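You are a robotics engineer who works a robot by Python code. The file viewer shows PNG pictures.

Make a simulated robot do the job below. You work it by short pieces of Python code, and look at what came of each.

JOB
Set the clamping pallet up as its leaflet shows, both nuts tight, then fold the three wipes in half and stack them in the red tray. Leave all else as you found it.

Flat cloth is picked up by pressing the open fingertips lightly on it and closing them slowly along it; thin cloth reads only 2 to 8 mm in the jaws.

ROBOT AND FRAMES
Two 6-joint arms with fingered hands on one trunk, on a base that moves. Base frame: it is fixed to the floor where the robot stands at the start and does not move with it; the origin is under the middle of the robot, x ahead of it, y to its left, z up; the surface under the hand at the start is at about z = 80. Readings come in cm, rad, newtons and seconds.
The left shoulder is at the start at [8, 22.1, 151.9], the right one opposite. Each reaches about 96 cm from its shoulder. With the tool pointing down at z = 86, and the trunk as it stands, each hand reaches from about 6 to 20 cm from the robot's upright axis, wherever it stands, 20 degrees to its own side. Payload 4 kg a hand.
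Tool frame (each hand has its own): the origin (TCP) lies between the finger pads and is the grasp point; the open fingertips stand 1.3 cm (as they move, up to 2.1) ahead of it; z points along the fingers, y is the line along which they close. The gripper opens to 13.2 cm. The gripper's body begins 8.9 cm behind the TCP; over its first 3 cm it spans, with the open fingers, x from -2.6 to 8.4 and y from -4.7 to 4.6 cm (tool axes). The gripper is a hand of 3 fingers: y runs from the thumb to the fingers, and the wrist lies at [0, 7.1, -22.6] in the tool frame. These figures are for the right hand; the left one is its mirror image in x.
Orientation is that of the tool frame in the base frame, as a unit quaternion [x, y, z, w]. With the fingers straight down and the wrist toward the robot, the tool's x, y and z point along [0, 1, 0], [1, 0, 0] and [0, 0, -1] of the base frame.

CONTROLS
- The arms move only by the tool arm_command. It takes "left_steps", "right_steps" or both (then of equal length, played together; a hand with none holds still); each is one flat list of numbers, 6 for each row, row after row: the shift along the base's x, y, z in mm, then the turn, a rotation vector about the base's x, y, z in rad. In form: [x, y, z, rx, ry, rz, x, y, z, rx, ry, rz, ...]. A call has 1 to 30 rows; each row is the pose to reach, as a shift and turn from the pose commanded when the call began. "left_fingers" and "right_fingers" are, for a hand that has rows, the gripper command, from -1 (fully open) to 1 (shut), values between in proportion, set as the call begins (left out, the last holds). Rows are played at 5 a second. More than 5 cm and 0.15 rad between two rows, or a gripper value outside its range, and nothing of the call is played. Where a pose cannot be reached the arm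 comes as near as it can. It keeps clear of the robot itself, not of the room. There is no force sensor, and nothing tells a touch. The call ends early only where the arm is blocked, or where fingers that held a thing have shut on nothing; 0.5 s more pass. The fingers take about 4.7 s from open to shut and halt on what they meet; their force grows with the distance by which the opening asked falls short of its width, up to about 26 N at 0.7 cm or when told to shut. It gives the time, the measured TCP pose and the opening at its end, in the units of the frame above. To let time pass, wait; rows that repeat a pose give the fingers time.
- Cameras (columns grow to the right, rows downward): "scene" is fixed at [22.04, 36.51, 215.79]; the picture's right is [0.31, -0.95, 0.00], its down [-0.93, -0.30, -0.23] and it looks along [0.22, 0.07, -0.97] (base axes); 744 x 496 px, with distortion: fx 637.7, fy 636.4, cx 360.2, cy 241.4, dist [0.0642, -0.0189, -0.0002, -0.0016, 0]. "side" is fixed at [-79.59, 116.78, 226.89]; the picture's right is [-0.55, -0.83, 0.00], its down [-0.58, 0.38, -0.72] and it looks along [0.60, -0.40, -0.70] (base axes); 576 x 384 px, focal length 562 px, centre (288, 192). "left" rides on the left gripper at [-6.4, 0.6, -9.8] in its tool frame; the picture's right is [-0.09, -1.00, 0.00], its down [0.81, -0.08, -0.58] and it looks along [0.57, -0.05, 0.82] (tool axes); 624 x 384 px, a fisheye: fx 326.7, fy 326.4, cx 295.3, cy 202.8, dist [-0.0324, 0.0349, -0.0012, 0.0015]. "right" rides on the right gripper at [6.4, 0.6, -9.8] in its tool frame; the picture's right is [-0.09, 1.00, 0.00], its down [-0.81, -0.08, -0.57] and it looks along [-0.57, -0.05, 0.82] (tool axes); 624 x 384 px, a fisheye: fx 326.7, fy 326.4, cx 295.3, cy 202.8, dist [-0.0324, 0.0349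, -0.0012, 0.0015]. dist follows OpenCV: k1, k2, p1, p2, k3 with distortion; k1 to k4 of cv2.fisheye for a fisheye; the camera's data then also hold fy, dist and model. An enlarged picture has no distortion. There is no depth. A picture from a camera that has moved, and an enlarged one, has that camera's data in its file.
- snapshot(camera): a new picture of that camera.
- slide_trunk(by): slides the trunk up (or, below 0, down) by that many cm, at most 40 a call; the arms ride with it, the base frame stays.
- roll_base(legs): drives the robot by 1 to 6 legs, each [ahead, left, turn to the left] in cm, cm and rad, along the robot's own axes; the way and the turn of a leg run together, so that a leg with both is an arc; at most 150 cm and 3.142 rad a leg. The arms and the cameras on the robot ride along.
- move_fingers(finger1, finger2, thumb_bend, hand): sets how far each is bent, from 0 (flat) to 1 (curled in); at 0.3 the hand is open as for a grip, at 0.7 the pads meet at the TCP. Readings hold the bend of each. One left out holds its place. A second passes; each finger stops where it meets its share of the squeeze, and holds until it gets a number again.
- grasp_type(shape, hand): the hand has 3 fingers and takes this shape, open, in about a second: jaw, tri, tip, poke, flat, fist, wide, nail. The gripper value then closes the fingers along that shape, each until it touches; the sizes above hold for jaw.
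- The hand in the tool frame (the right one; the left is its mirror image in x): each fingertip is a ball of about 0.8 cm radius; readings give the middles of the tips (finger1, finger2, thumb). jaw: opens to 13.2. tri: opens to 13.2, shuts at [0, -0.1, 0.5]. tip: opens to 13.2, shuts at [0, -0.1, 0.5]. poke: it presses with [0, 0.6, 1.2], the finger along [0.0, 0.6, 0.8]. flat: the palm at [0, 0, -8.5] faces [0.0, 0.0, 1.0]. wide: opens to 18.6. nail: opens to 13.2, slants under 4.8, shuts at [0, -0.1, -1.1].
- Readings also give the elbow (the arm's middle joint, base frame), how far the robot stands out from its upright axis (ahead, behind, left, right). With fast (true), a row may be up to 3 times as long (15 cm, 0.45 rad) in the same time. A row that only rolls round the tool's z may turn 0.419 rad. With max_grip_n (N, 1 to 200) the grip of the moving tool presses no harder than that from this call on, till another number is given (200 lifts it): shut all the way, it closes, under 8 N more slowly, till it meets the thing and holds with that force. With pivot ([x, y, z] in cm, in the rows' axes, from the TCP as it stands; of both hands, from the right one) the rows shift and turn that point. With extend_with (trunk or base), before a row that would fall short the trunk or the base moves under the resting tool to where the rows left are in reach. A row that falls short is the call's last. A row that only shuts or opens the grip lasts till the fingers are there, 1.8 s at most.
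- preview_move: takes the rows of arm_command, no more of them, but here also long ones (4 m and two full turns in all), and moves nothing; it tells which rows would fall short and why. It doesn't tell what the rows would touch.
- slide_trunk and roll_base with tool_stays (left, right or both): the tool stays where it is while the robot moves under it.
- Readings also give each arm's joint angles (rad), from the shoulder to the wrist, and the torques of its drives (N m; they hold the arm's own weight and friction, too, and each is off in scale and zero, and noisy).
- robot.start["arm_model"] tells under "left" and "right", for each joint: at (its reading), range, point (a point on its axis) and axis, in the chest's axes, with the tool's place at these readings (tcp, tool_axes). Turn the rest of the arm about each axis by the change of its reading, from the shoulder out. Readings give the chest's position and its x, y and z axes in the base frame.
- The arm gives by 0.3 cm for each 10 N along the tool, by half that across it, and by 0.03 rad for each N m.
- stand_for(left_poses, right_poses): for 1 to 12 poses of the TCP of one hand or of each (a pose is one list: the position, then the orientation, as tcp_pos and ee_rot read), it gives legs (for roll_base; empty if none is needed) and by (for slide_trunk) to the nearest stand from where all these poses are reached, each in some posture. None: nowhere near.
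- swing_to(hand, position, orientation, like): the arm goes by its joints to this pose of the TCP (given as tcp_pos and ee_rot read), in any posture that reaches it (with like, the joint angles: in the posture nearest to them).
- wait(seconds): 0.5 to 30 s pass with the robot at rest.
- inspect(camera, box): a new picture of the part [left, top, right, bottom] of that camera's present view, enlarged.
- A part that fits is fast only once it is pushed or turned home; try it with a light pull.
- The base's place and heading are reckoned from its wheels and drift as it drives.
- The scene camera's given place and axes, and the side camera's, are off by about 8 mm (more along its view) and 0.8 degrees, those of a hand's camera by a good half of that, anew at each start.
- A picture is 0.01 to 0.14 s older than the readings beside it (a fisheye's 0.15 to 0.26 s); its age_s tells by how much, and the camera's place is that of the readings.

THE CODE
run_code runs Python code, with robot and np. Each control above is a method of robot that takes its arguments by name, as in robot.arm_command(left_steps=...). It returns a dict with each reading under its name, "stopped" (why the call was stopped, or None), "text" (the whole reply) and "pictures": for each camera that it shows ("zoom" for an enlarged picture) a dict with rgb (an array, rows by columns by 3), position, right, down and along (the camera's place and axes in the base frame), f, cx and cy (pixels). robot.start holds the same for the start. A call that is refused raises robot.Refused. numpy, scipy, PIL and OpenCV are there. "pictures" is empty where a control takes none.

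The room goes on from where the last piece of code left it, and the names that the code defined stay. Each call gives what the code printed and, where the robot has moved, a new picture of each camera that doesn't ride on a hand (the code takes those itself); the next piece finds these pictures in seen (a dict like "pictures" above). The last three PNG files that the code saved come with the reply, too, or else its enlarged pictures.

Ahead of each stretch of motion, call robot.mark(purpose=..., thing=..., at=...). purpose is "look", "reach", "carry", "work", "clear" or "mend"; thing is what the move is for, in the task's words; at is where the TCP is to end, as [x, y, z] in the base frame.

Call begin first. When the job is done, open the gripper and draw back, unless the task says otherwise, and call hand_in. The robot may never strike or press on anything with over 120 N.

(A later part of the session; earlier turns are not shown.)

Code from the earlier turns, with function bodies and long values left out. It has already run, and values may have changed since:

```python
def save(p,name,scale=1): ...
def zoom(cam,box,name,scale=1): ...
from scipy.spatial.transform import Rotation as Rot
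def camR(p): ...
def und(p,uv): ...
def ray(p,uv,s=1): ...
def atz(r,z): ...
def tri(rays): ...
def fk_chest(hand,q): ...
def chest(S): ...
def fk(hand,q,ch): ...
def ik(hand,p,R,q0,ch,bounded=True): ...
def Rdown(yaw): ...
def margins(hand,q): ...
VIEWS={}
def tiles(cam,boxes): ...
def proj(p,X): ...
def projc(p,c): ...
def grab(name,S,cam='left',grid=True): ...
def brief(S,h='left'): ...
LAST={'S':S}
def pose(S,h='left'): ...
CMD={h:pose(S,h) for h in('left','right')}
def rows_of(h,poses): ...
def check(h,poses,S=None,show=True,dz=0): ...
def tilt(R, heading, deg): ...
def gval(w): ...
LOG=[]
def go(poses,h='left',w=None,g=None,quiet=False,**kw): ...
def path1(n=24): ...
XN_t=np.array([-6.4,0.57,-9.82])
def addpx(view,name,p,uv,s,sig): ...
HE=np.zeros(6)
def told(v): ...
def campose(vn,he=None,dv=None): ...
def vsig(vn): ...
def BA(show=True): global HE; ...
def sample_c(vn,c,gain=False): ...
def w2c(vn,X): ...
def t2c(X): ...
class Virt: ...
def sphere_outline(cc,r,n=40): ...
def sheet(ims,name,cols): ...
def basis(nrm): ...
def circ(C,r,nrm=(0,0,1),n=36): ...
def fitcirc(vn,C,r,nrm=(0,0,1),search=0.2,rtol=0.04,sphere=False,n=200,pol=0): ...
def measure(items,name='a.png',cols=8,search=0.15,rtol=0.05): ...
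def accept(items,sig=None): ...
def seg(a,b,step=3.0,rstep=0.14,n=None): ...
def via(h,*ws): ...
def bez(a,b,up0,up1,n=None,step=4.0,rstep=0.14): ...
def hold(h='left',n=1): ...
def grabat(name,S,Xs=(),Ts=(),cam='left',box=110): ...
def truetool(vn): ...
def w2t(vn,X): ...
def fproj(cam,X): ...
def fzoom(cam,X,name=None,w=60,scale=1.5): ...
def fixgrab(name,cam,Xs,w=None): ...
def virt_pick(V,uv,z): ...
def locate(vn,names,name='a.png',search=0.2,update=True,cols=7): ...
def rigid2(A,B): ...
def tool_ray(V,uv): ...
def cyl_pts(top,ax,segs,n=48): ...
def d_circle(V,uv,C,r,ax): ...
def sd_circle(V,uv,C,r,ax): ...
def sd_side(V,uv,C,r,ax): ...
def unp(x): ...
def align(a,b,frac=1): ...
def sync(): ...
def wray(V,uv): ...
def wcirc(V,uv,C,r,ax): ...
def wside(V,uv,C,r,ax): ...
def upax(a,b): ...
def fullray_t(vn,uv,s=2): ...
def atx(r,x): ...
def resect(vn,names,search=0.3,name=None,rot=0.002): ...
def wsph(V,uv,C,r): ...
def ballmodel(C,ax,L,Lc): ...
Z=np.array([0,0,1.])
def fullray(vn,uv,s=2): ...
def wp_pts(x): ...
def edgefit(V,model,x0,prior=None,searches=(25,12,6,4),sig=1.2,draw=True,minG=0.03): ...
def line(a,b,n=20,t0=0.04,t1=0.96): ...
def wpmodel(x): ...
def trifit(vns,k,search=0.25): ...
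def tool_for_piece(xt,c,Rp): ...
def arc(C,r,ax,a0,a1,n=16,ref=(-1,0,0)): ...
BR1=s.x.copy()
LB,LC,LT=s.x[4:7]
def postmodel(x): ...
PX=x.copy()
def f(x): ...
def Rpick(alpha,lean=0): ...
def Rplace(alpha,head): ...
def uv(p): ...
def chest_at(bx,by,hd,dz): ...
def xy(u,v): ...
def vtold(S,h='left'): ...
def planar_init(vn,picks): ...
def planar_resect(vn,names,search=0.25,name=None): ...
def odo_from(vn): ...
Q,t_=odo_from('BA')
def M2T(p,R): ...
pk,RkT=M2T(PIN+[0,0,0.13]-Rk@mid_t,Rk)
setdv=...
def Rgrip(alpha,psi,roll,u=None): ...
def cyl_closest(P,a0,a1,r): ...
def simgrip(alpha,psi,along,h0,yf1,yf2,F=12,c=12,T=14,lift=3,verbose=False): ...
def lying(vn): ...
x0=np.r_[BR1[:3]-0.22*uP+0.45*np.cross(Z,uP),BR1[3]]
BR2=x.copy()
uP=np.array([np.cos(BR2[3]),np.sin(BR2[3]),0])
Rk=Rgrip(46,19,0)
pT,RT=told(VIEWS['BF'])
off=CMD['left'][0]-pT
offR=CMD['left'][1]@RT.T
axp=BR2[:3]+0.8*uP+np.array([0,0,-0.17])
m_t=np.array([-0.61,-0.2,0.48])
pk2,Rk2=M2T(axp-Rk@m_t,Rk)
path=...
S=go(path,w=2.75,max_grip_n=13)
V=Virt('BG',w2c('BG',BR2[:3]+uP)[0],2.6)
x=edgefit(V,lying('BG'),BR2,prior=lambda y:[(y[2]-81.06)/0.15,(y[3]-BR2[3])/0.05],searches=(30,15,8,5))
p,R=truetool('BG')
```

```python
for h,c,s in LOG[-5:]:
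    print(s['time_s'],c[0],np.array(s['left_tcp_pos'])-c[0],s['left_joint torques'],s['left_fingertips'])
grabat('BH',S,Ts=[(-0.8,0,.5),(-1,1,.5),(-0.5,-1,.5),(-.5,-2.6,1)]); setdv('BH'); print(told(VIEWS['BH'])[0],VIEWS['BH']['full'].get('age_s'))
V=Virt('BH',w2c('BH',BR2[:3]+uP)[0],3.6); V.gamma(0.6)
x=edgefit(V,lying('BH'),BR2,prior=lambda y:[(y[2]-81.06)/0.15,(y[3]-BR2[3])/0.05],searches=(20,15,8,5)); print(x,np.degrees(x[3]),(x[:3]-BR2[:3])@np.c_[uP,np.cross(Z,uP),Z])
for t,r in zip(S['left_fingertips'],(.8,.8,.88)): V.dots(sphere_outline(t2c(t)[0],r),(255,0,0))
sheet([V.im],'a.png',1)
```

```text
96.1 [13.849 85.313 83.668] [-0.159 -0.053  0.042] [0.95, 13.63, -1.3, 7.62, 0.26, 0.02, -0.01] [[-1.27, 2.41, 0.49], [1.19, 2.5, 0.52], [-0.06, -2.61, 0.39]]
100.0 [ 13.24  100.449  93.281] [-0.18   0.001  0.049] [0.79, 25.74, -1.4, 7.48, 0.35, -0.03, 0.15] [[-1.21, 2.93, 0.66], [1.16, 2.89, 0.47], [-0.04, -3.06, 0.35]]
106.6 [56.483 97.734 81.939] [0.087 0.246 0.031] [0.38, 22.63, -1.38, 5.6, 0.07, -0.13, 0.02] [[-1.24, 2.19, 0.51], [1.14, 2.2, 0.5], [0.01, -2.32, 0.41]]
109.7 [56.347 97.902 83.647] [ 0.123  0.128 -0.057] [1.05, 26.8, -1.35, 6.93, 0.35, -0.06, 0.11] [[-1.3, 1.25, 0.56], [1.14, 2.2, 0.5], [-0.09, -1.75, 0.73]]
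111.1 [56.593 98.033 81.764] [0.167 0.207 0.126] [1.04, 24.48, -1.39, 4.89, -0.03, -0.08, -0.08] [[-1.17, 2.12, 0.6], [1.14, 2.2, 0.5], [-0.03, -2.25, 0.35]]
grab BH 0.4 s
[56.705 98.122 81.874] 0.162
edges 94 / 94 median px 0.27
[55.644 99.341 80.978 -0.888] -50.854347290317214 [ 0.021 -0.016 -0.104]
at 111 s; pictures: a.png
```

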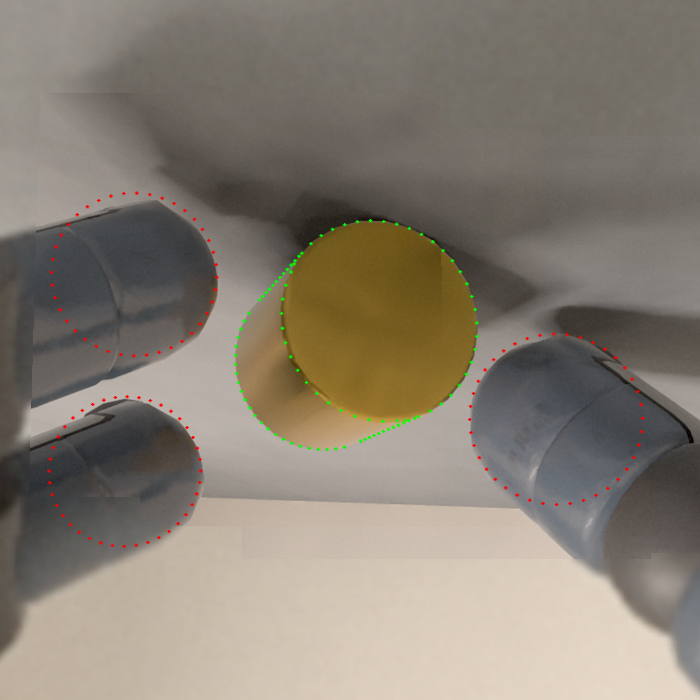

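```python
p1=CMD['left'][0]+[-0.03,-0.03,-0.14]
S=go([(p1,CMD['left'][1])])
S=robot.move_fingers(finger1=0.66,finger2=0.655,thumb_bend=0.70,hand='left'); LAST['S']=S; brief(S); print(S['left_bend'])
def inhand(vn,x0=None,half=3.0):
    V=Virt(vn,t2c((-.5,0,.5))[0],half); V.gamma(0.6); return V
grabat('BI',S,Ts=[(-0.8,0,.5),(-1,1,.5),(-0.5,-1,.5),(-.5,-2.6,1)]); setdv('BI'); print(told(VIEWS['BI'])[0])
V=inhand('BI')
x=edgefit(V,lying('BI'),BR2,prior=lambda y:[(y[2]-81.06)/0.3,(y[3]-BR2[3])/0.2],searches=(20,15,8,5)); print(x,np.degrees(x[3]),(x[:3]-BR2[:3])@np.c_[uP,np.cross(Z,uP),Z])
p,R=truetool('BI')
for t in S['left_fingertips']:
    w=p+R@np.array(t); print((w-x[:3])@np.c_[uP,np.cross(Z,uP),Z],round(w[2],2))
sheet([V.im],'a.png',1); fzoom('scene',x[:3]+uP,'b.png',w=50)
```

```text
t 111.7 stop None pos [56.79 98.31 81.88] dp [0.227 0.307 0.256] dR [ 0.005 -0.009  0.002] w 2.64 chestz 146.89
   q [1.417, 0.623, 0.0, 0.459, 0.993, -0.791, 2.766] tq [1.19, 22.81, -1.36, 4.04, -0.24, 0.09, -0.21] tips [[-1.17, 2.12, 0.6], [1.14, 2.2, 0.5], [-0.03, -2.25, 0.35]]
t 112.7 stopped None left [56.83, 98.47, 81.93] [0.883, -0.26, 0.323, 0.22] w 1.91 q [1.419, 0.623, 0.0, 0.461, 0.993, -0.789, 2.766] tq [0.0, 19.33, -1.35, 3.6, -0.36, -0.38, -0.15] tips [[-1.26, 1.43, 0.56], [1.22, 1.72, 0.59], [0.0, -1.85, 0.61]] chest [-1.19, 42.62, 146.88]
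[0.66, 0.65, 0.67]
grab BI 0.6 s
[56.779 98.358 81.922]
edges 93 / 94 median px 0.6
[55.852 99.536 81.047 -0.934] -53.50690891494605 [ 0.001  0.268 -0.035]
[ 0.643 -1.734 -0.057] 80.99
[ 2.359 -1.219  1.682] 82.73
[0.761 1.776 0.038] 81.09
at 113 s; pictures: scene, side, a.png, b.png
```

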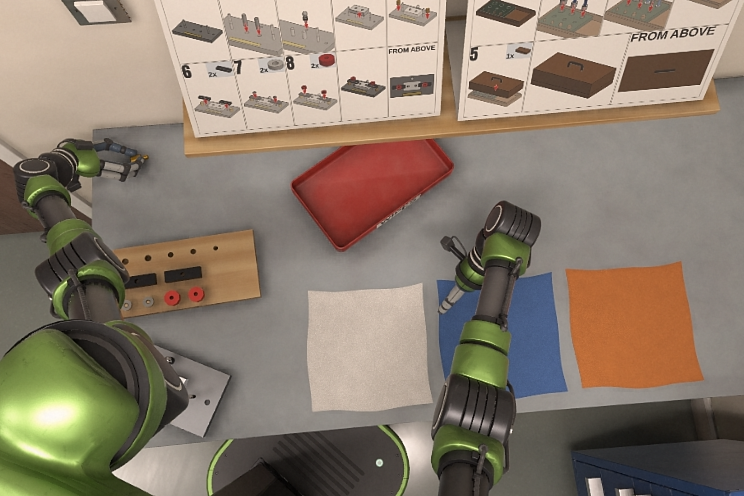

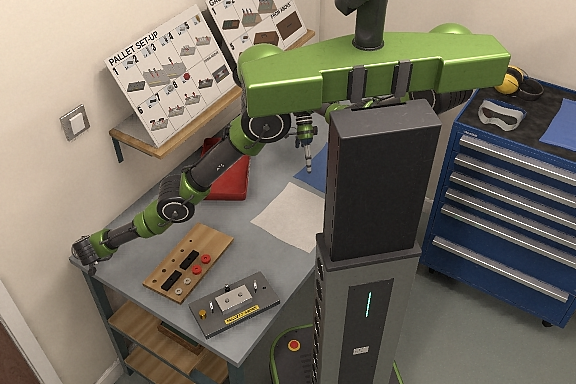

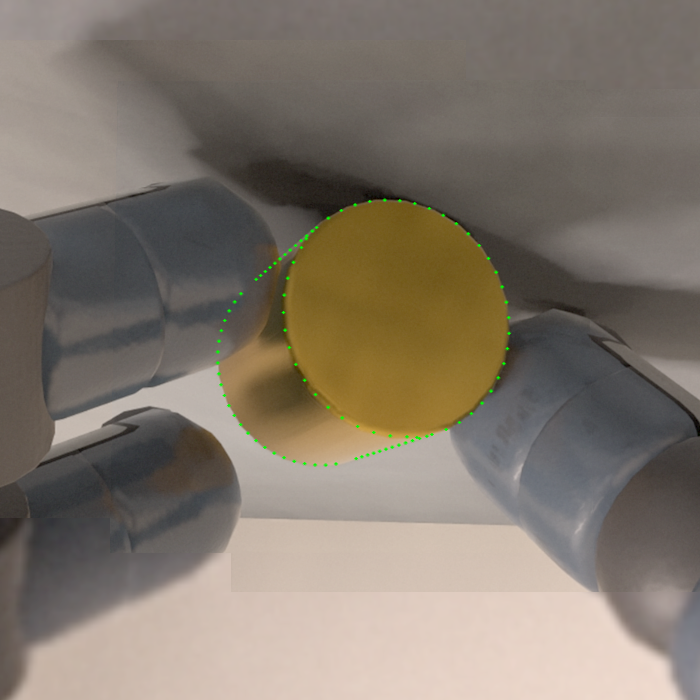

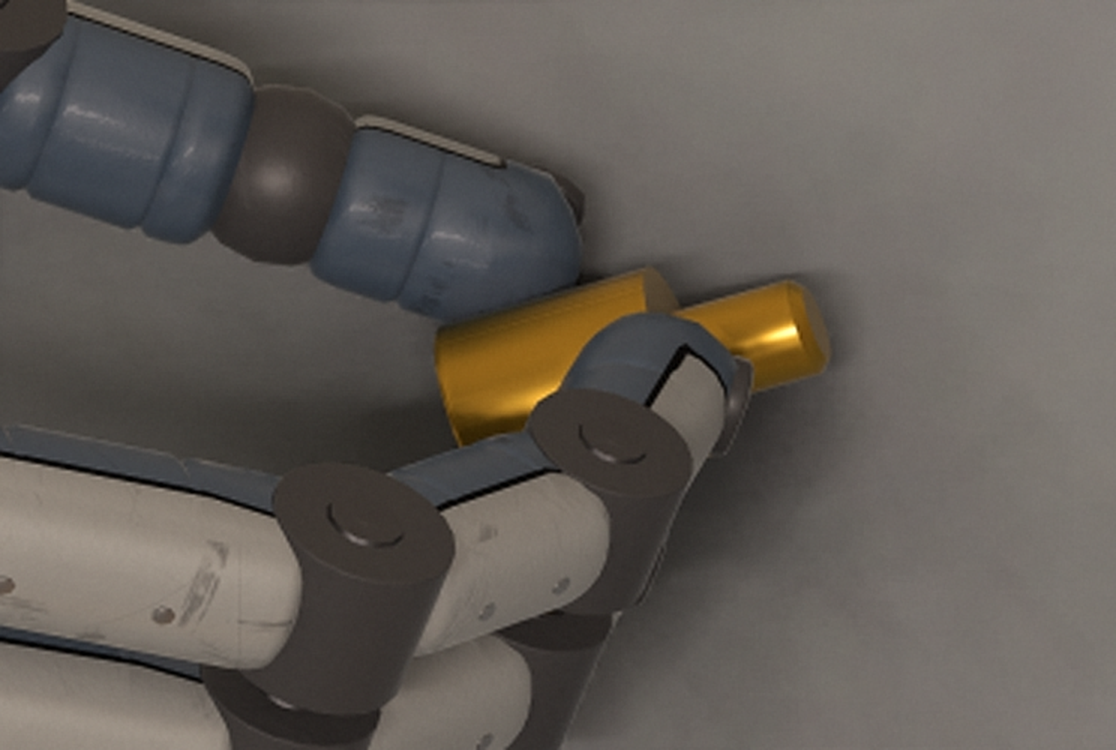

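```python
for F in (5,12):
  for yf2 in (1.72,1.47,1.3):
    for h0 in (-0.08,-0.04,0,0.04):
        print(F,yf2,h0,simgrip(46,19,0.7,h0,1.43,yf2,F=F,T=9,lift=2))
```

```text
5 1.72 -0.08 (array([-0.4 ,  0.16,  2.07]), array([-0.62, -0.26, -0.74]), 3.0, -1.32, 0)
5 1.72 -0.04 (array([0.3 , 0.27, 1.26]), array([-0.91, -0.35, -0.22]), 4.1, -1.65, 0)
5 1.72 0 (array([-0.28,  0.15,  1.98]), array([-0.65, -0.26, -0.72]), 3.2, -1.44, 0)
5 1.72 0.04 (array([0.32, 0.27, 1.24]), array([-0.91, -0.35, -0.22]), 4.2, -1.66, 0)
5 1.47 -0.08 (array([0.1 , 0.35, 1.6 ]), array([-0.88, -0.38, -0.29]), 3.7, -1.39, 0)
5 1.47 -0.04 (array([0.31, 0.27, 1.26]), array([-0.91, -0.35, -0.22]), 4.1, -1.65, 0)
5 1.47 0 (array([0.32, 0.24, 0.13]), array([-0.67, -0.27,  0.69]), 4.9, -1.73, 0)
5 1.47 0.04 (array([0.32, 0.27, 1.24]), array([-0.91, -0.35, -0.22]), 4.2, -1.66, 0)
5 1.3 -0.08 (array([0.27, 0.24, 0.77]), array([-0.91, -0.36,  0.23]), 4.4, -1.69, 0)
5 1.3 -0.04 (array([ 0.08,  0.13, -0.25]), array([-0.41, -0.17,  0.9 ]), 5.0, -1.77, 0)
5 1.3 0 (array([0.15, 0.14, 0.36]), array([-0.82, -0.32,  0.47]), 4.6, -1.79, 0)
5 1.3 0.04 (array([ 0.08,  0.12, -0.22]), array([-0.46, -0.19,  0.87]), 5.0, -1.79, 0)
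12 1.72 -0.08 (array([ 0.19,  0.48, -0.1 ]), array([-0.03, -0.03,  1.  ]), 5.0, -1.19, 0)
12 1.72 -0.04 (array([-1.54,  0.01,  3.84]), array([-0.62, -0.33, -0.71]), 1.0, -1.0, 0)
12 1.72 0 (array([-1.89, -0.1 ,  3.51]), array([-0.63, -0.3 , -0.72]), 1.0, -1.0, 0)
12 1.72 0.04 (array([-1.89, -0.09,  3.57]), array([-0.63, -0.3 , -0.72]), 1.0, -1.0, 0)
12 1.47 -0.08 (array([ 0.03,  0.33, -0.05]), array([-0.03, -0.03,  1.  ]), 4.8, -1.35, 0)
12 1.47 -0.04 (array([ 0.03,  0.34, -0.32]), array([-0.02, -0.03,  1.  ]), 5.0, -1.34, 0)
12 1.47 0 (array([ 0.04,  0.34, -0.24]), array([-0.03, -0.03,  1.  ]), 5.0, -1.35, 0)
12 1.47 0.04 (array([0.14, 0.33, 0.25]), array([-0.46, -0.2 ,  0.86]), 4.8, -1.42, 0)
12 1.3 -0.08 (array([-0.07,  0.26, -0.12]), array([-0.04, -0.04,  1.  ]), 4.8, -1.43, 0)
12 1.3 -0.04 (array([-0.05,  0.26, -0.24]), array([-0.07, -0.05,  1.  ]), 4.9, -1.44, 0)
12 1.3 0 (array([0.34, 0.4 , 0.67]), array([-0.9 , -0.38,  0.2 ]), 4.6, -1.48, 0)
12 1.3 0.04 (array([-2.15, -0.47,  0.14]), array([0.53, 0.23, 0.82]), 3.1, -1.0, 0)
at 113 s; pictures: none, as the robot has not moved
```

```python
p1=CMD['left'][0]+[0.06,0.1,0.22]
S=go([(p1,CMD['left'][1])])
S=robot.move_fingers(finger2=0.667,thumb_bend=0.73,hand='left'); LAST['S']=S; brief(S); print(S['left_bend'])
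def postfit(vn,C0,ax0,half=3.0,searches=(25,15,8,5),draw=True):
    """free 5-dof fit of the brass post in the tool frame"""
    V=Virt(vn,t2c(C0+ax0*1.0)[0],half); V.gamma(0.6)
    cp=XN_t+HE[:3]; b1=np.cross(ax0,[0,1,0]); b1/=np.linalg.norm(b1); b2=np.cross(ax0,b1)
    def axof(x): u=ax0+x[3]*b1+x[4]*b2; return u/np.linalg.norm(u)
    def m(x):
        C=x[:3]; u=axof(x); d=cp-C; d=d-u*(d@u); D=np.linalg.norm(d); e0=d/D; e1=np.cross(u,e0); da=np.degrees(np.arccos(min(.99,.985/D)))
        def ring(c,r,a0,a1,n): a=np.radians(np.linspace(a0,a1,n)); return c+r*(np.outer(np.cos(a),e0)+np.outer(np.sin(a),e1))
        out=[ring(C+0.02*u,.985,da-10,360-da+10,30),ring(C+0.02*u,.975,-da+15,da-15,16),ring(C+(LB-.02)*u,.985,-da+25,da-25,20)]
        return [t2c(a) for a in out]
    x=edgefit(V,m,np.r_[C0,0,0],prior=lambda y:[y[3]/.3,y[4]/.3],searches=searches,draw=draw)
    return x[:3],axof(x),V
grabat('BJ',S,Ts=[(-0.8,0,.5),(-1,1,.5),(-0.5,-1,.5),(-.5,-2.6,1)]); setdv('BJ'); print(told(VIEWS['BJ'])[0])
C0=w2t('BI',x[:3]); a0=truetool('BI')[1].T@np.array([np.cos(x[3]),np.sin(x[3]),0]); print(C0,a0)
C1,a1,V=postfit('BJ',C0,a0); print(C1,a1)
p,R=truetool('BJ'); up=R.T@Z; up-=a1*(up@a1); up/=np.linalg.norm(up)
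for t,r in zip(S['left_fingertips'],(.8,.8,.88)):
    print((np.array(t)-C1)@np.c_[a1,np.cross(up,a1),up]); V.dots(sphere_outline(t2c(t)[0],r),(255,0,0))
sheet([V.im],'a.png',1); fzoom('scene',x[:3]+uP,'b.png',w=50)
```

```text
t 113.5 stop None pos [56.78 98.4  81.97] dp [0.157 0.297 0.126] dR [ 0.006 -0.006  0.001] w 1.98 chestz 146.88
   q [1.419, 0.616, 0.0, 0.478, 0.981, -0.798, 2.782] tq [0.72, 23.5, -1.32, 4.64, -0.09, -0.31, -0.02] tips [[-1.24, 1.52, 0.63], [1.22, 1.72, 0.59], [0.0, -1.85, 0.61]]
t 114.5 stopped None left [56.78, 98.3, 81.88] [0.883, -0.26, 0.321, 0.224] w 1.72 q [1.417, 0.621, 0.0, 0.466, 0.983, -0.796, 2.779] tq [1.52, 27.05, -1.37, 5.73, 0.18, -0.03, -0.04] tips [[-1.17, 2.16, 0.62], [1.26, 1.37, 0.59], [0.02, -0.92, 0.4]] chest [-1.14, 42.62, 146.88]
[0.62, 0.66, 0.7]
grab BJ 0.6 s
[56.712 98.177 81.864]
[-1.091 -0.348  0.074] [0.642 0.27  0.718]
edges 57 / 66 median px 1.91
[-0.911 -0.385  0.383] [0.597 0.333 0.73 ]
[ 0.867 -2.404  0.268]
[ 2.033 -0.713  1.788]
[0.39  0.862 0.508]
at 115 s; pictures: scene, side, a.png, b.png
```

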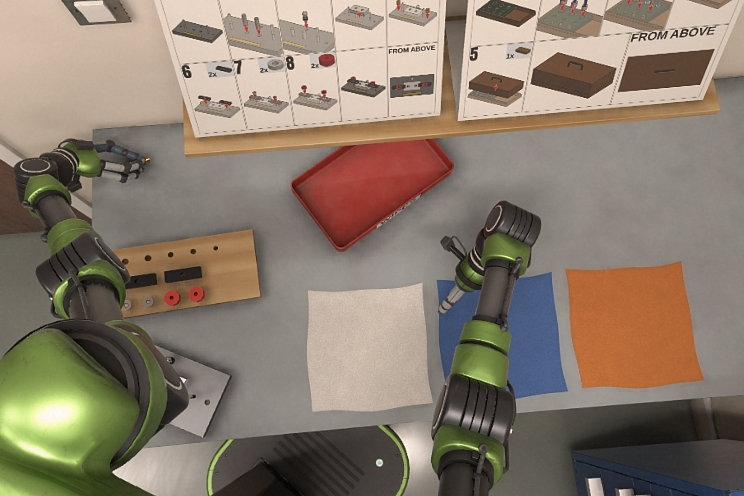

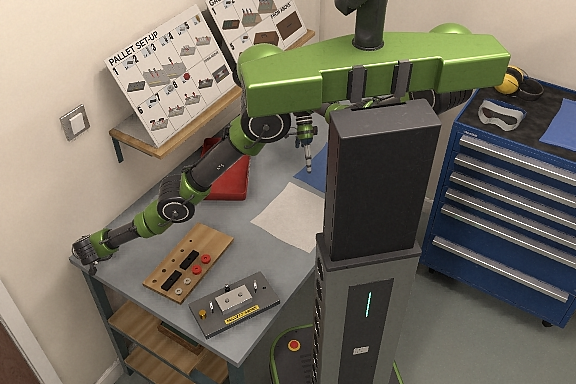

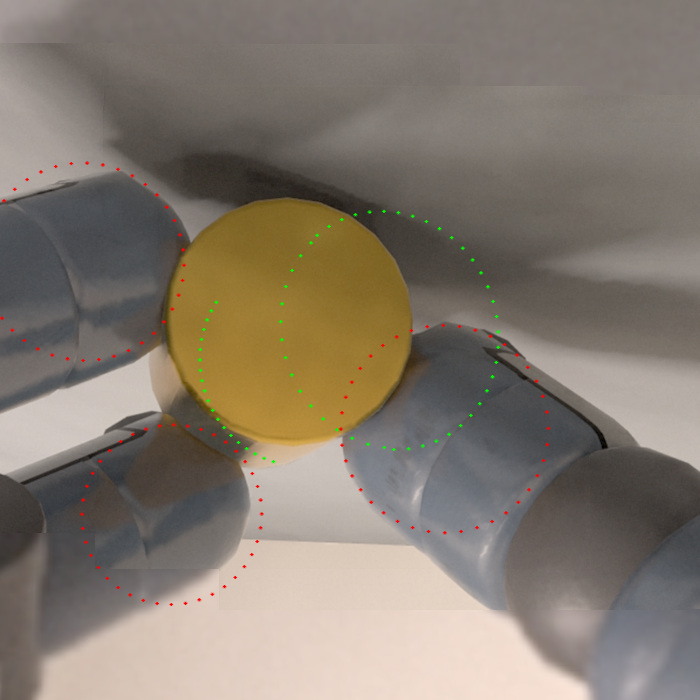

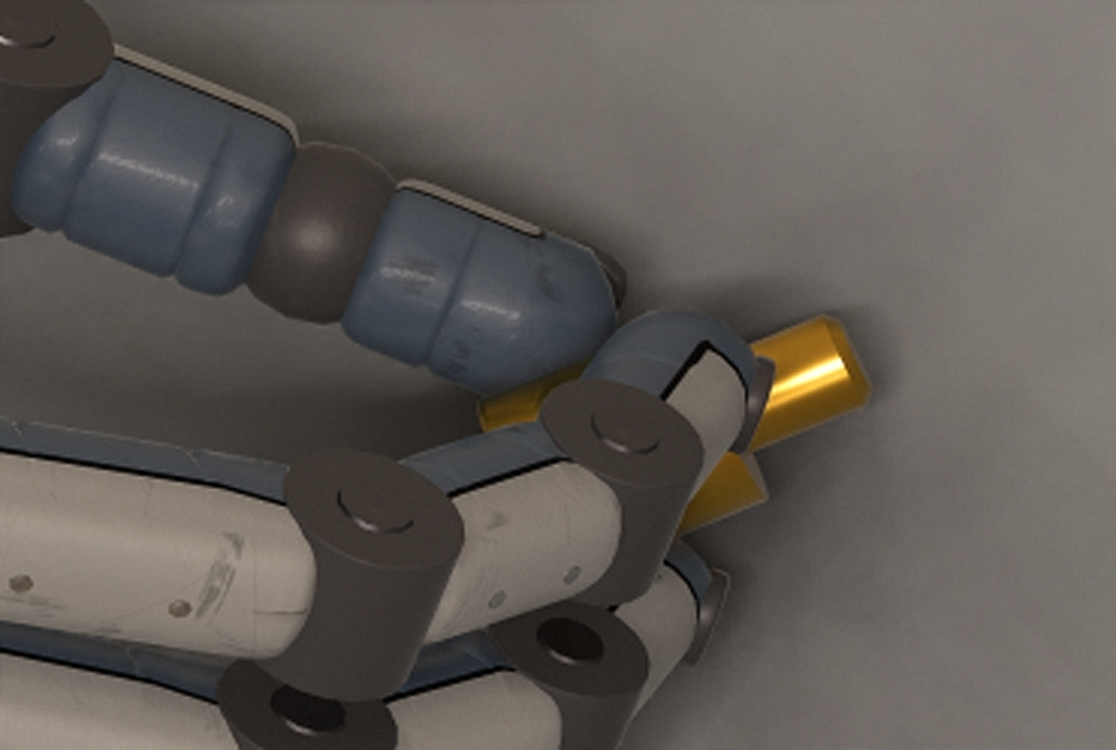

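```python
grabat('BK',S,Ts=[(-0.8,0.5,.5),(-1,1.5,.5),(0.5,1.2,.5),(-0.5,-1,.5)]); setdv('BK'); print(told(VIEWS['BK'])[0],VIEWS['BK']['full'].get('age_s'))
C1,a1,V=postfit('BK',C0+[0.25,0.85,0.2],a0,searches=(40,20,10,5)); print(C1,a1)
p,R=truetool('BK'); up=R.T@Z; up-=a1*(up@a1); up/=np.linalg.norm(up); print('world',p+R@C1,R@a1)
for t,r in zip(S['left_fingertips'],(.8,.8,.88)):
    print((np.array(t)-C1)@np.c_[a1,np.cross(up,a1),up]); V.dots(sphere_outline(t2c(t)[0],r),(255,0,0))
sheet([V.im],'a.png',1); fzoom('side',x[:3]+uP,'b.png',w=60)
print(S['text'])
```

```text
grab BK 0.3 s
[56.712 98.177 81.864] 0.179
edges 66 / 66 median px 0.61
[-1.085  0.454  0.058] [0.586 0.15  0.796]
world [55.305 98.739 81.19 ] [ 0.663 -0.739 -0.119]
[ 0.652 -1.675  0.024]
[ 1.936 -0.213  1.682]
[0.714 1.623 0.284]
time_s: 114.5
left_tcp_pos: [56.78, 98.3, 81.88]
left_ee_rot: [0.883, -0.26, 0.321, 0.224]
left_width: 1.72
left_shape: fingers
left_bend: [0.62, 0.66, 0.7]
left_fingertips: [[-1.17, 2.16, 0.62], [1.26, 1.37, 0.59], [0.02, -0.92, 0.4]]
left_joint angles: [1.417, 0.621, 0.0, 0.466, 0.983, -0.796, 2.779]
left_joint torques: [1.52, 27.05, -1.37, 5.73, 0.18, -0.03, -0.04]
left_elbow: [27.3, 81.1, 118.6]
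right_tcp_pos: [50.97, 21.37, 87.52]
right_ee_rot: [0.832, 0.555, -0.002, -0.001]
right_width: 13.2
right_shape: jaw
right_bend: [0.3, 0.3, 0.3]
right_fingertips: [[1.2, 7.37, 0.5], [-1.27, 7.41, 0.46], [0.04, -7.49, 0.37]]
right_joint angles: [-0.386, 0.703, 0.0, 0.665, 0.272, -2.018, 0.422]
right_joint torques: [0.1, 20.44, 0.33, 5.63, 0.27, -0.21, -0.15]
right_elbow: [24.6, 18.8, 120.8]
trunk travel left (down, up): [-72.1, 11.9]
robot x, y, heading: [-1.88, 42.26, -0.398]
stands out: [70.0, 29.0, 83.0, 31.0]
chest position: [-1.14, 42.62, 146.88]
chest axes: [[0.9236, -0.3833, -0.0021], [0.3833, 0.9236, -0.0019], [0.0027, 0.001, 1.0]]
at 115 s; pictures: a.png, b.png
```

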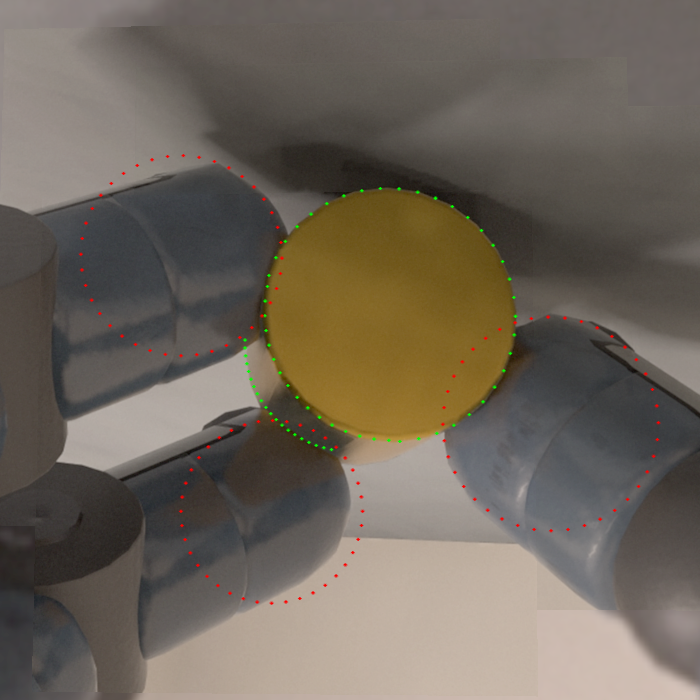

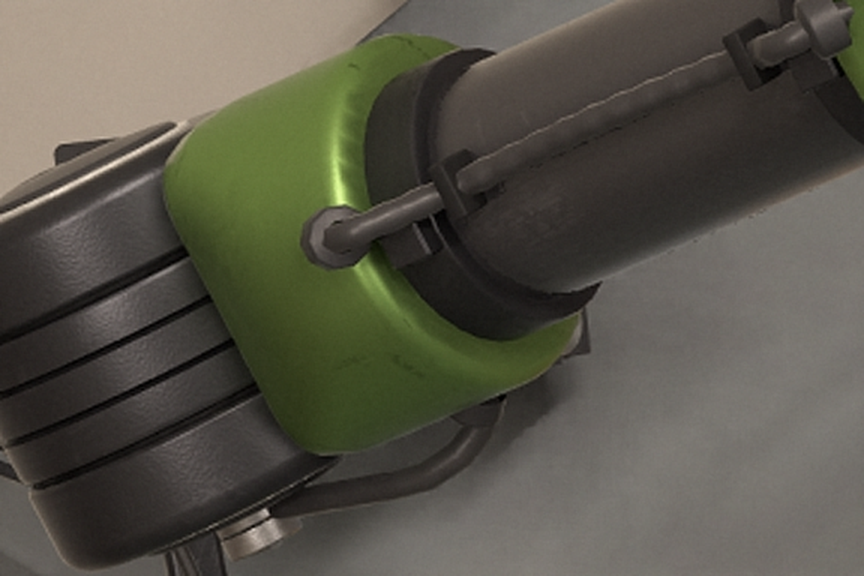

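```python
for k,v in VIEWS.items():
    if 'S' in v: s=v['S']; print(k,s['time_s'],s['left_tcp_pos'],s['left_width'],s['left_bend'],s['left_fingertips'],len(v['tiles']))
```

```text
start 0.0 [44.25, 59.38, 92.56] 13.2 [0.3, 0.3, 0.3] [[-1.16, 7.36, 0.5], [1.19, 7.41, 0.49], [0.05, -7.48, 0.37]] 24
A 3.1 [30.84, 87.92, 92.55] 13.2 [0.3, 0.3, 0.3] [[-1.16, 7.36, 0.5], [1.19, 7.41, 0.49], [0.05, -7.48, 0.37]] 24
B 6.2 [32.73, 90.47, 91.12] 3.46 [0.6, 0.6, 0.6] [[-1.19, 2.48, 0.44], [1.18, 2.45, 0.57], [-0.02, -2.64, 0.41]] 24
C 9.0 [34.52, 92.52, 89.98] 3.46 [0.6, 0.6, 0.6] [[-1.19, 2.48, 0.44], [1.18, 2.45, 0.57], [-0.02, -2.64, 0.41]] 24
D 11.1 [36.37, 91.9, 84.44] 3.46 [0.6, 0.6, 0.6] [[-1.19, 2.48, 0.44], [1.18, 2.45, 0.57], [-0.02, -2.64, 0.41]] 7
E 13.6 [36.45, 91.9, 84.38] 0.0 [0.71, 0.72, 0.71] [[-1.2, 0.71, 0.37], [1.24, 0.54, 0.45], [-0.11, -0.3, 0.16]] 5
F 15.0 [36.45, 91.86, 84.37] 4.03 [0.56, 0.57, 0.59] [[-1.2, 3.12, 0.55], [1.18, 2.92, 0.52], [0.04, -2.69, 0.44]] 24
G 19.6 [36.95, 91.74, 87.61] 3.63 [0.59, 0.6, 0.59] [[-1.26, 2.59, 0.5], [1.18, 2.47, 0.43], [0.04, -2.69, 0.44]] 5
H 24.5 [15.29, 72.56, 86.41] 3.63 [0.59, 0.59, 0.59] [[-1.26, 2.59, 0.5], [1.25, 2.6, 0.44], [0.04, -2.69, 0.44]] 24
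I 26.7 [15.66, 72.45, 84.12] 3.5 [0.59, 0.59, 0.59] [[-1.15, 2.64, 0.63], [1.25, 2.6, 0.44], [0.04, -2.69, 0.44]] 4
J 28.6 [15.6, 72.46, 83.87] 5.28 [0.51, 0.63, 0.59] [[-1.18, 3.96, 0.52], [1.18, 1.87, 0.69], [0.04, -2.69, 0.44]] 4
K 33.6 [36.19, 87.52, 89.39] 13.1 [0.3, 0.31, 0.3] [[-1.19, 7.24, 0.57], [1.14, 7.26, 0.54], [0.0, -7.34, 0.42]] 4
L 37.4 [36.57, 87.57, 84.3] 1.98 [0.64, 0.64, 0.64] [[-1.25, 1.77, 0.56], [1.24, 1.83, 0.55], [0.04, -1.92, 0.43]] 3
M 38.8 [36.54, 87.54, 84.28] 1.19 [0.67, 0.67, 0.68] [[-1.12, 1.14, 0.64], [1.15, 1.2, 0.65], [-0.03, -1.2, 0.37]] 3
N 41.3 [36.48, 87.5, 86.89] 0.59 [0.7, 0.7, 0.69] [[-1.14, 0.75, 0.5], [1.18, 0.81, 0.43], [-0.02, -0.91, 0.39]] 3
O 44.9 [13.38, 77.07, 86.58] 0.59 [0.7, 0.7, 0.69] [[-1.14, 0.75, 0.5], [1.18, 0.81, 0.43], [-0.02, -0.91, 0.39]] 6
P 47.2 [13.46, 77.14, 84.25] 0.59 [0.7, 0.7, 0.69] [[-1.14, 0.75, 0.5], [1.18, 0.81, 0.43], [-0.02, -0.91, 0.39]] 1
Q 48.4 [13.48, 77.11, 84.16] 3.04 [0.61, 0.61, 0.61] [[-1.21, 2.3, 0.5], [1.24, 2.14, 0.46], [-0.04, -2.34, 0.46]] 2
R 53.0 [42.98, 74.72, 84.66] 3.04 [0.61, 0.61, 0.61] [[-1.21, 2.3, 0.5], [1.21, 2.34, 0.5], [-0.03, -2.41, 0.41]] 9
S 53.8 [43.06, 74.81, 84.4] 1.68 [0.66, 0.65, 0.65] [[-1.22, 1.54, 0.56], [1.28, 1.67, 0.49], [-0.01, -1.71, 0.43]] 2
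T 55.6 [43.16, 74.79, 87.03] 0.66 [0.71, 0.69, 0.68] [[-1.18, 0.58, 0.43], [1.25, 1.17, 0.45], [0.0, -0.92, 0.21]] 3
U 59.1 [18.03, 74.75, 85.79] 0.63 [0.71, 0.69, 0.68] [[-1.18, 0.58, 0.43], [1.25, 1.17, 0.45], [0.0, -0.92, 0.21]] 8
V 61.4 [18.24, 74.81, 83.88] 0.63 [0.71, 0.69, 0.68] [[-1.29, 0.52, 0.45], [1.2, 0.98, 0.38], [0.0, -0.92, 0.21]] 1
W 62.5 [18.18, 74.75, 83.82] 2.57 [0.63, 0.63, 0.63] [[-1.2, 1.98, 0.49], [1.13, 2.0, 0.5], [0.02, -1.97, 0.32]] 2
X 66.9 [38.02, 63.38, 83.71] 7.52 [0.47, 0.47, 0.47] [[-1.2, 4.59, 0.44], [1.19, 4.56, 0.59], [-0.02, -4.7, 0.42]] 6
Y 70.3 [38.1, 63.45, 86.34] 4.85 [0.55, 0.55, 0.55] [[-1.24, 3.15, 0.49], [1.24, 3.17, 0.42], [-0.04, -3.22, 0.32]] 9
Z1 74.2 [12.98, 76.88, 87.14] 4.85 [0.55, 0.55, 0.55] [[-1.24, 3.15, 0.49], [1.2, 3.35, 0.53], [-0.04, -3.22, 0.32]] 15
Z2 74.2 [12.98, 76.88, 87.14] 4.85 [0.55, 0.55, 0.55] [[-1.24, 3.15, 0.49], [1.2, 3.35, 0.53], [-0.04, -3.22, 0.32]] 5
Z3 76.8 [13.13, 76.99, 83.65] 4.85 [0.55, 0.55, 0.55] [[-1.24, 3.15, 0.49], [1.2, 3.1, 0.51], [-0.04, -3.22, 0.32]] 9
AA 82.6 [47.64, 76.16, 85.96] 6.44 [0.5, 0.51, 0.51] [[-1.22, 3.94, 0.57], [1.19, 3.98, 0.51], [-0.01, -4.12, 0.4]] 3
AB 84.4 [47.7, 76.11, 83.39] 2.94 [0.61, 0.62, 0.61] [[-1.21, 2.17, 0.55], [1.16, 2.22, 0.48], [0.07, -2.37, 0.39]] 1
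AC 87.2 [47.69, 76.11, 83.36] 1.29 [0.67, 0.68, 0.65] [[-1.21, 1.32, 0.53], [1.17, 1.13, 0.45], [0.03, -1.57, 0.34]] 2
AD 92.1 [13.61, 85.22, 86.12] 1.22 [0.67, 0.68, 0.66] [[-1.31, 1.34, 0.47], [1.17, 1.13, 0.45], [0.03, -1.6, 0.46]] 3
AE 94.9 [13.7, 85.27, 83.91] 1.22 [0.67, 0.68, 0.66] [[-1.31, 1.34, 0.47], [1.17, 1.13, 0.45], [0.03, -1.6, 0.46]] 2
BA 103.7 [50.41, 98.61, 88.37] 4.22 [0.57, 0.57, 0.57] [[-1.21, 2.93, 0.66], [1.16, 2.89, 0.47], [-0.04, -3.06, 0.35]] 26
BB 106.6 [56.57, 97.98, 81.97] 2.77 [0.62, 0.62, 0.62] [[-1.24, 2.19, 0.51], [1.14, 2.2, 0.5], [0.01, -2.32, 0.41]] 3
BC 107.4 [56.61, 97.98, 81.96] 2.15 [0.66, 0.62, 0.65] [[-1.25, 1.5, 0.58], [1.14, 2.2, 0.5], [0.02, -1.98, 0.56]] 3
BD 109.7 [56.47, 98.03, 83.59] 1.78 [0.67, 0.62, 0.67] [[-1.3, 1.25, 0.56], [1.14, 2.2, 0.5], [-0.09, -1.75, 0.73]] 3
BE 109.7 [56.47, 98.03, 83.59] 1.78 [0.67, 0.62, 0.67] [[-1.3, 1.25, 0.56], [1.14, 2.2, 0.5], [-0.09, -1.75, 0.73]] 4
BF 109.7 [56.47, 98.03, 83.59] 1.78 [0.67, 0.62, 0.67] [[-1.3, 1.25, 0.56], [1.14, 2.2, 0.5], [-0.09, -1.75, 0.73]] 2
BG 111.1 [56.76, 98.24, 81.89] 2.77 [0.62, 0.62, 0.61] [[-1.17, 2.12, 0.6], [1.14, 2.2, 0.5], [-0.03, -2.25, 0.35]] 3
BH 111.1 [56.76, 98.24, 81.89] 2.77 [0.62, 0.62, 0.61] [[-1.17, 2.12, 0.6], [1.14, 2.2, 0.5], [-0.03, -2.25, 0.35]] 4
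BI 112.7 [56.83, 98.47, 81.93] 1.91 [0.66, 0.65, 0.67] [[-1.26, 1.43, 0.56], [1.22, 1.72, 0.59], [0.0, -1.85, 0.61]] 4
BJ 114.5 [56.78, 98.3, 81.88] 1.72 [0.62, 0.66, 0.7] [[-1.17, 2.16, 0.62], [1.26, 1.37, 0.59], [0.02, -0.92, 0.4]] 4
BK 114.5 [56.78, 98.3, 81.88] 1.72 [0.62, 0.66, 0.7] [[-1.17, 2.16, 0.62], [1.26, 1.37, 0.59], [0.02, -0.92, 0.4]] 4
at 115 s; pictures: none, as the robot has not moved
```

```python
ims=[]
print(PX)
for vn in ('AC','AD','AE'):
    V=Virt(vn,t2c((0,0.1,.5))[0],2.6); V.gamma(0.6)
    x=edgefit(V,postmodel,np.array(PX,float),prior=lambda y:[y[3]/.05,y[4]/.05],searches=(20,10,6,4)); print(vn,x); ims.append(V.im)
sheet(ims,'a.png',3)
ims=[]
for vn in ('BB','BC','BI','BK'):
    V=Virt(vn,t2c((-.6,0,.5))[0],2.8); V.gamma(0.6); ims.append(V.im)
sheet(ims,'b.png',2)
```

```text
[ 0.009  0.093 -0.143 -0.01  -0.008]
edges 55 / 55 median px 0.9
AC [-0.033  0.083 -0.225 -0.01  -0.011]
edges 54 / 55 median px 0.59
AD [ 0.015  0.095 -0.134 -0.011 -0.01 ]
edges 54 / 55 median px 0.63
AE [ 0.031  0.088 -0.154 -0.016 -0.004]
at 115 s; pictures: b.png
```

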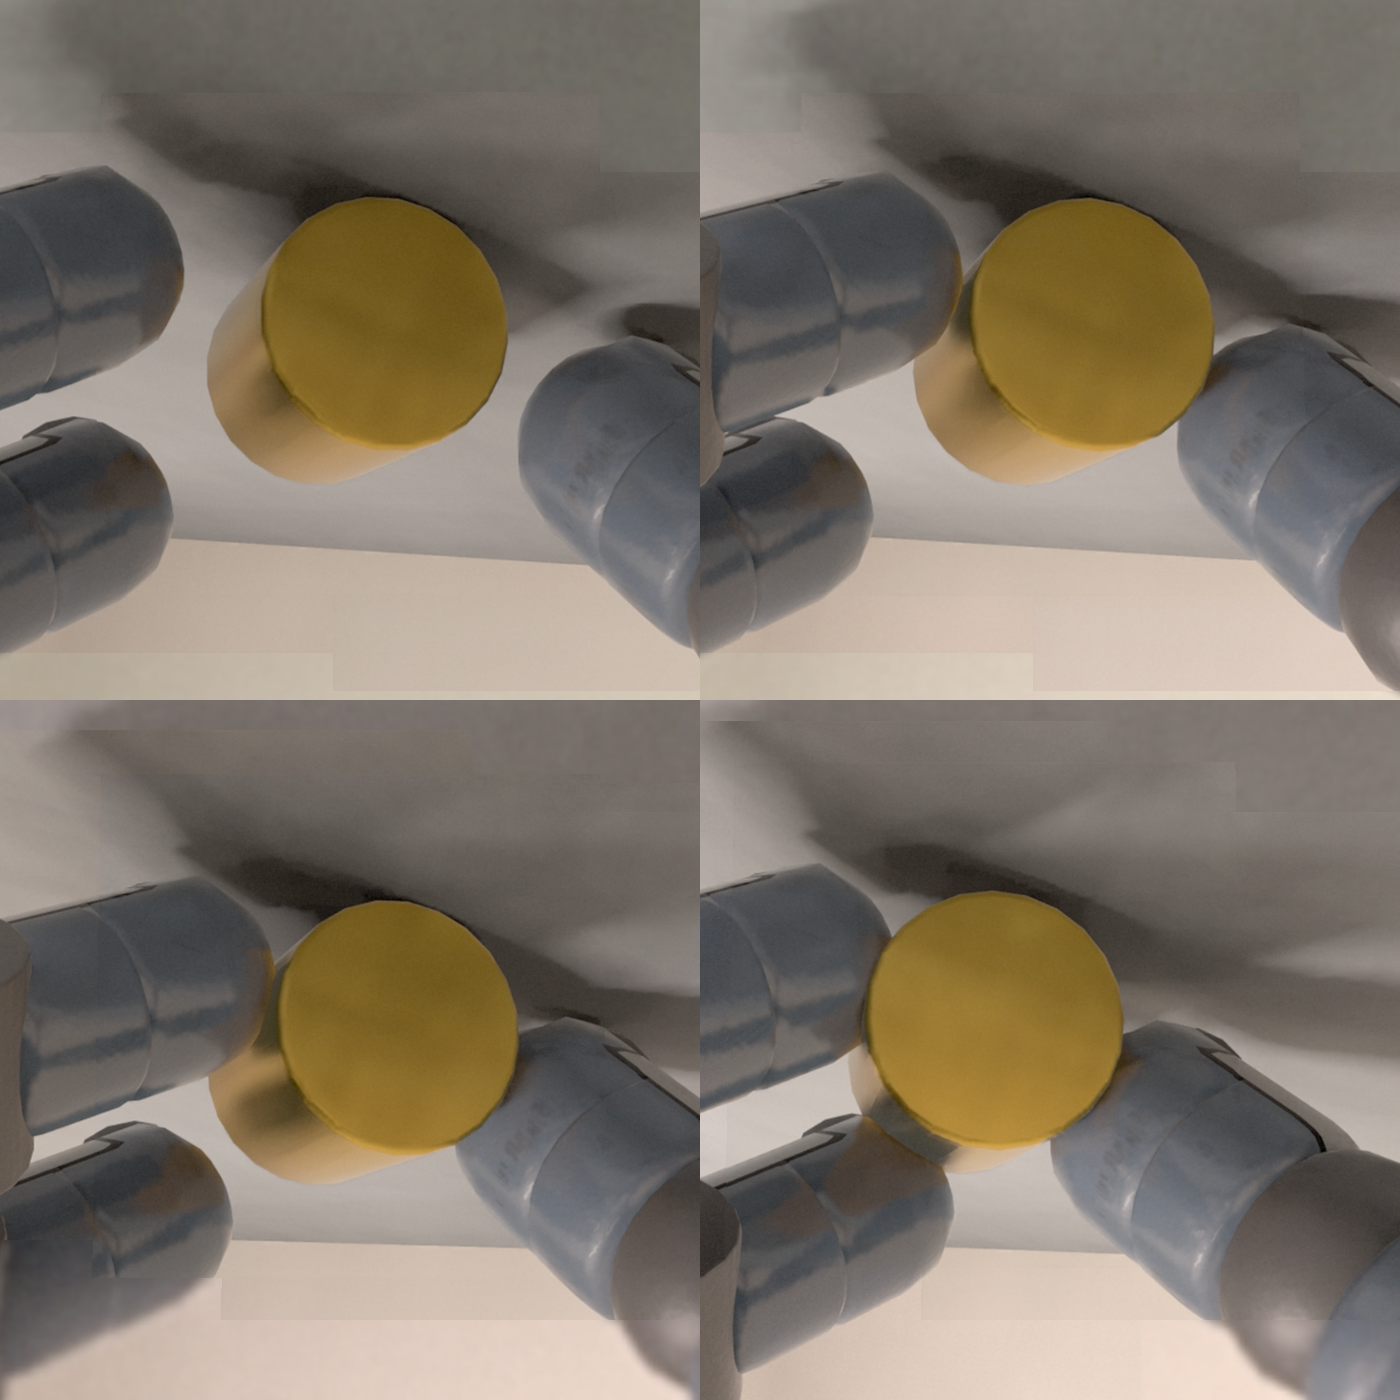

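```python
pT,RT=told(VIEWS['BK']); pc_,Rc_=CMD['left']
uT=Q@uP; piv=pc_+Rc_@np.array([-0.6,0.6,0.5]); dR=Rot.from_rotvec(uT*np.radians(-5)).as_matrix()
p2=piv+dR@(pc_-piv)+[0,0,-0.33]; R2=dR@Rc_
check('left',[(p2,R2)])
S=go(seg(CMD['left'],(p2,R2),n=2))
S=robot.move_fingers(finger2=0.60,hand='left'); LAST['S']=S; brief(S); print(S['left_bend'],np.array(S['left_tcp_pos'])-CMD['left'][0])
def pinchview(vn,C,a,S):
    grabat(vn,S,Ts=[(-0.8,0.5,.5),(-1,1.5,.5),(0.5,1.2,.5),(-0.5,-1,.5)]); setdv(vn)
    C1,a1,V=postfit(vn,C,a,searches=(40,20,10,5)); print('top',C1,'axis',a1)
    p,R=truetool(vn); tp=np.array(S['left_fingertips']); l=tp[0]-tp[2]; up=np.cross(l,a1); up/=np.linalg.norm(up); up*=np.sign(up[0]); print('world',p+R@C1,R@a1)
    for t,r in zip(tp,(.8,.8,.88)):
        print((t-C1)@np.c_[a1,np.cross(up,a1),up],round((p+R@t)[2],2)); V.dots(sphere_outline(t2c(t)[0],r),(255,0,0))
    sheet([V.im],'a.png',1); return C1,a1
C1,a1=pinchview('BL',C1,a1,S); fzoom('scene',x[:3]+uP,'b.png',w=50)
```

```text
[56.663 98.135 81.445] [ 1.4    0.754  0.212  0.971 -0.736  2.763] err 0.47 marg 0.18
t 115.5 stop None pos [56.73 98.32 81.71] dp [0.067 0.185 0.265] dR [ 0.021 -0.028  0.002] w 1.68 chestz 146.81
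   q [1.412, 0.719, 0.0, 0.286, 0.984, -0.768, 2.756] tq [0.2, 25.08, -1.31, 5.02, -0.08, -0.18, -0.04] tips [[-1.22, 2.12, 0.67], [1.22, 1.72, 0.46], [0.03, -0.81, 0.41]]
t 116.4 stopped None left [56.72, 98.31, 81.69] [0.886, -0.248, 0.305, 0.246] w 1.72 q [1.412, 0.717, 0.0, 0.286, 0.983, -0.768, 2.758] tq [0.61, 25.3, -1.33, 4.49, -0.03, -0.21, -0.05] tips [[-1.22, 2.12, 0.67], [1.17, 2.33, 0.55], [0.03, -0.81, 0.41]] chest [-1.15, 42.65, 146.81]
[0.61, 0.61, 0.7] [0.057 0.175 0.245]
grab BL 0.8 s
edges 66 / 66 median px 0.49
top [-1.116  0.525  0.105] axis [0.693 0.15  0.705]
world [55.179 98.675 81.014] [ 0.693 -0.721  0.012]
[ 0.566 -1.596  0.072] 81.01
[ 2.169 -0.964  1.746] 82.73
[0.809 1.591 0.072] 81.18
Traceback (most recent call last):
  File "code95", line 14, in <module>
    C1,a1=pinchview('BL',C1,a1,S); fzoom('scene',x[:3]+uP,'b.png',w=50)
                                   ~~~~~^^^^^^^^^^^^^^^^^^^^^^^^^^^^^^^
  File "code21", line 7, in fzoom
    p=robot.inspect(camera=cam,box=[int(u[0]-w/2),int(u[1]-h/2),int(u[0]+w/2),int(u[1]+h/2)])['pictures']['zoom']
      ~~~~~~~~~~~~~^^^^^^^^^^^^^^^^^^^^^^^^^^^^^^^^^^^^^^^^^^^^^^^^^^^^^^^^^^^^^^^^^^^^^^^^^^
Refused: 518 is not a number from 0 to 496
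at 116 s; pictures: scene, side, a.png
```

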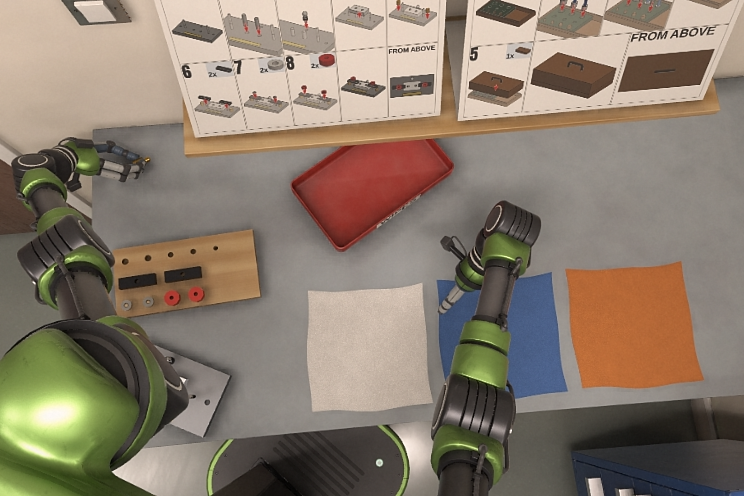

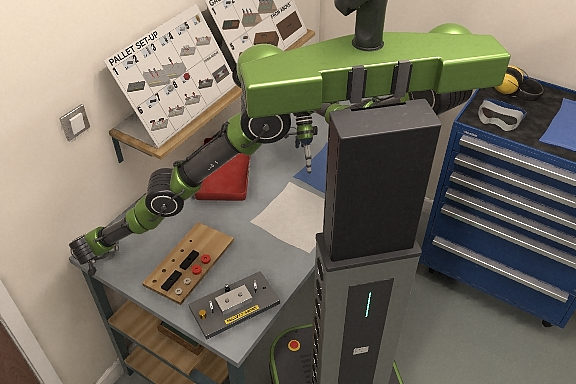

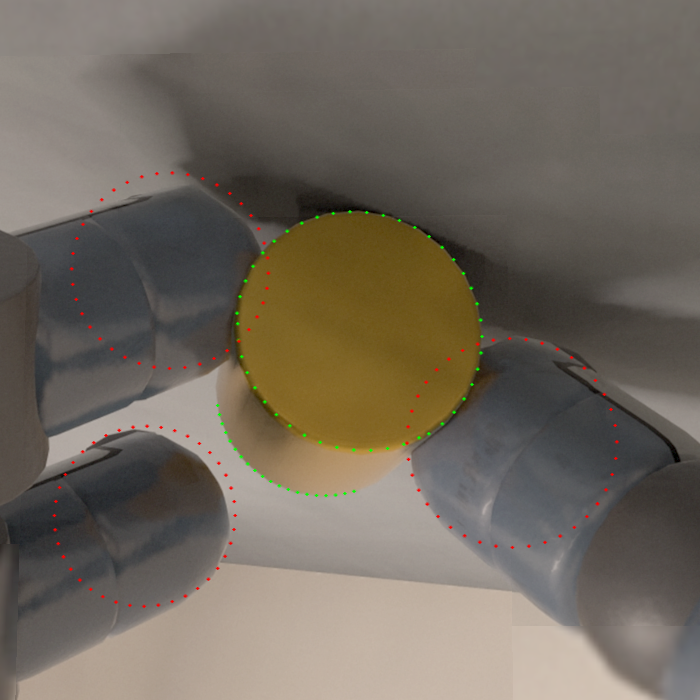

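```python
p0,R0=CMD['left']
path=[(p0+[-0.02,-0.03,0.5],R0),(p0+[-0.1,-0.15,1.1],R0),(p0+[-0.15,-0.22,1.4],R0)]
check('left',path)
S=go(path+path[-1:])
C1,a1=pinchview('BM',C1,a1,S); fzoom('scene',BR2[:3]+uP,'b.png',w=50)
```

```text
[56.643 98.105 81.945] [ 1.401  0.761  0.212  0.965 -0.75   2.772] err 0.18 marg 0.18
[56.563 97.985 82.545] [ 1.402  0.846  0.046  1.04  -0.714  2.671] err 0.00 marg 0.01
[56.513 97.915 82.845] [ 1.402  0.882 -0.026  1.076 -0.696  2.623] err 0.00 marg -0.06
t 117.5 stop None pos [56.56 97.93 83.07] dp [0.047 0.015 0.225] dR [ 0.02  -0.026  0.001] w 1.72 chestz 146.81
   q [1.41, 0.585, 0.0, 0.592, 0.855, -0.871, 2.944] tq [1.24, 26.97, -1.36, 7.25, 0.42, -0.13, 0.16] tips [[-1.22, 2.12, 0.67], [1.17, 2.33, 0.55], [0.03, -0.81, 0.41]]
grab BM 0.9 s
edges 66 / 66 median px 0.41
top [-1.109  0.516  0.146] axis [0.657 0.147 0.739]
world [55.057 98.257 82.363] [ 0.684 -0.729 -0.038]
[ 0.551 -1.594  0.13 ] 82.38
[ 2.064 -0.935  1.875] 84.1
[0.749 1.596 0.13 ] 82.55
at 117 s; pictures: scene, side, a.png, b.png
```

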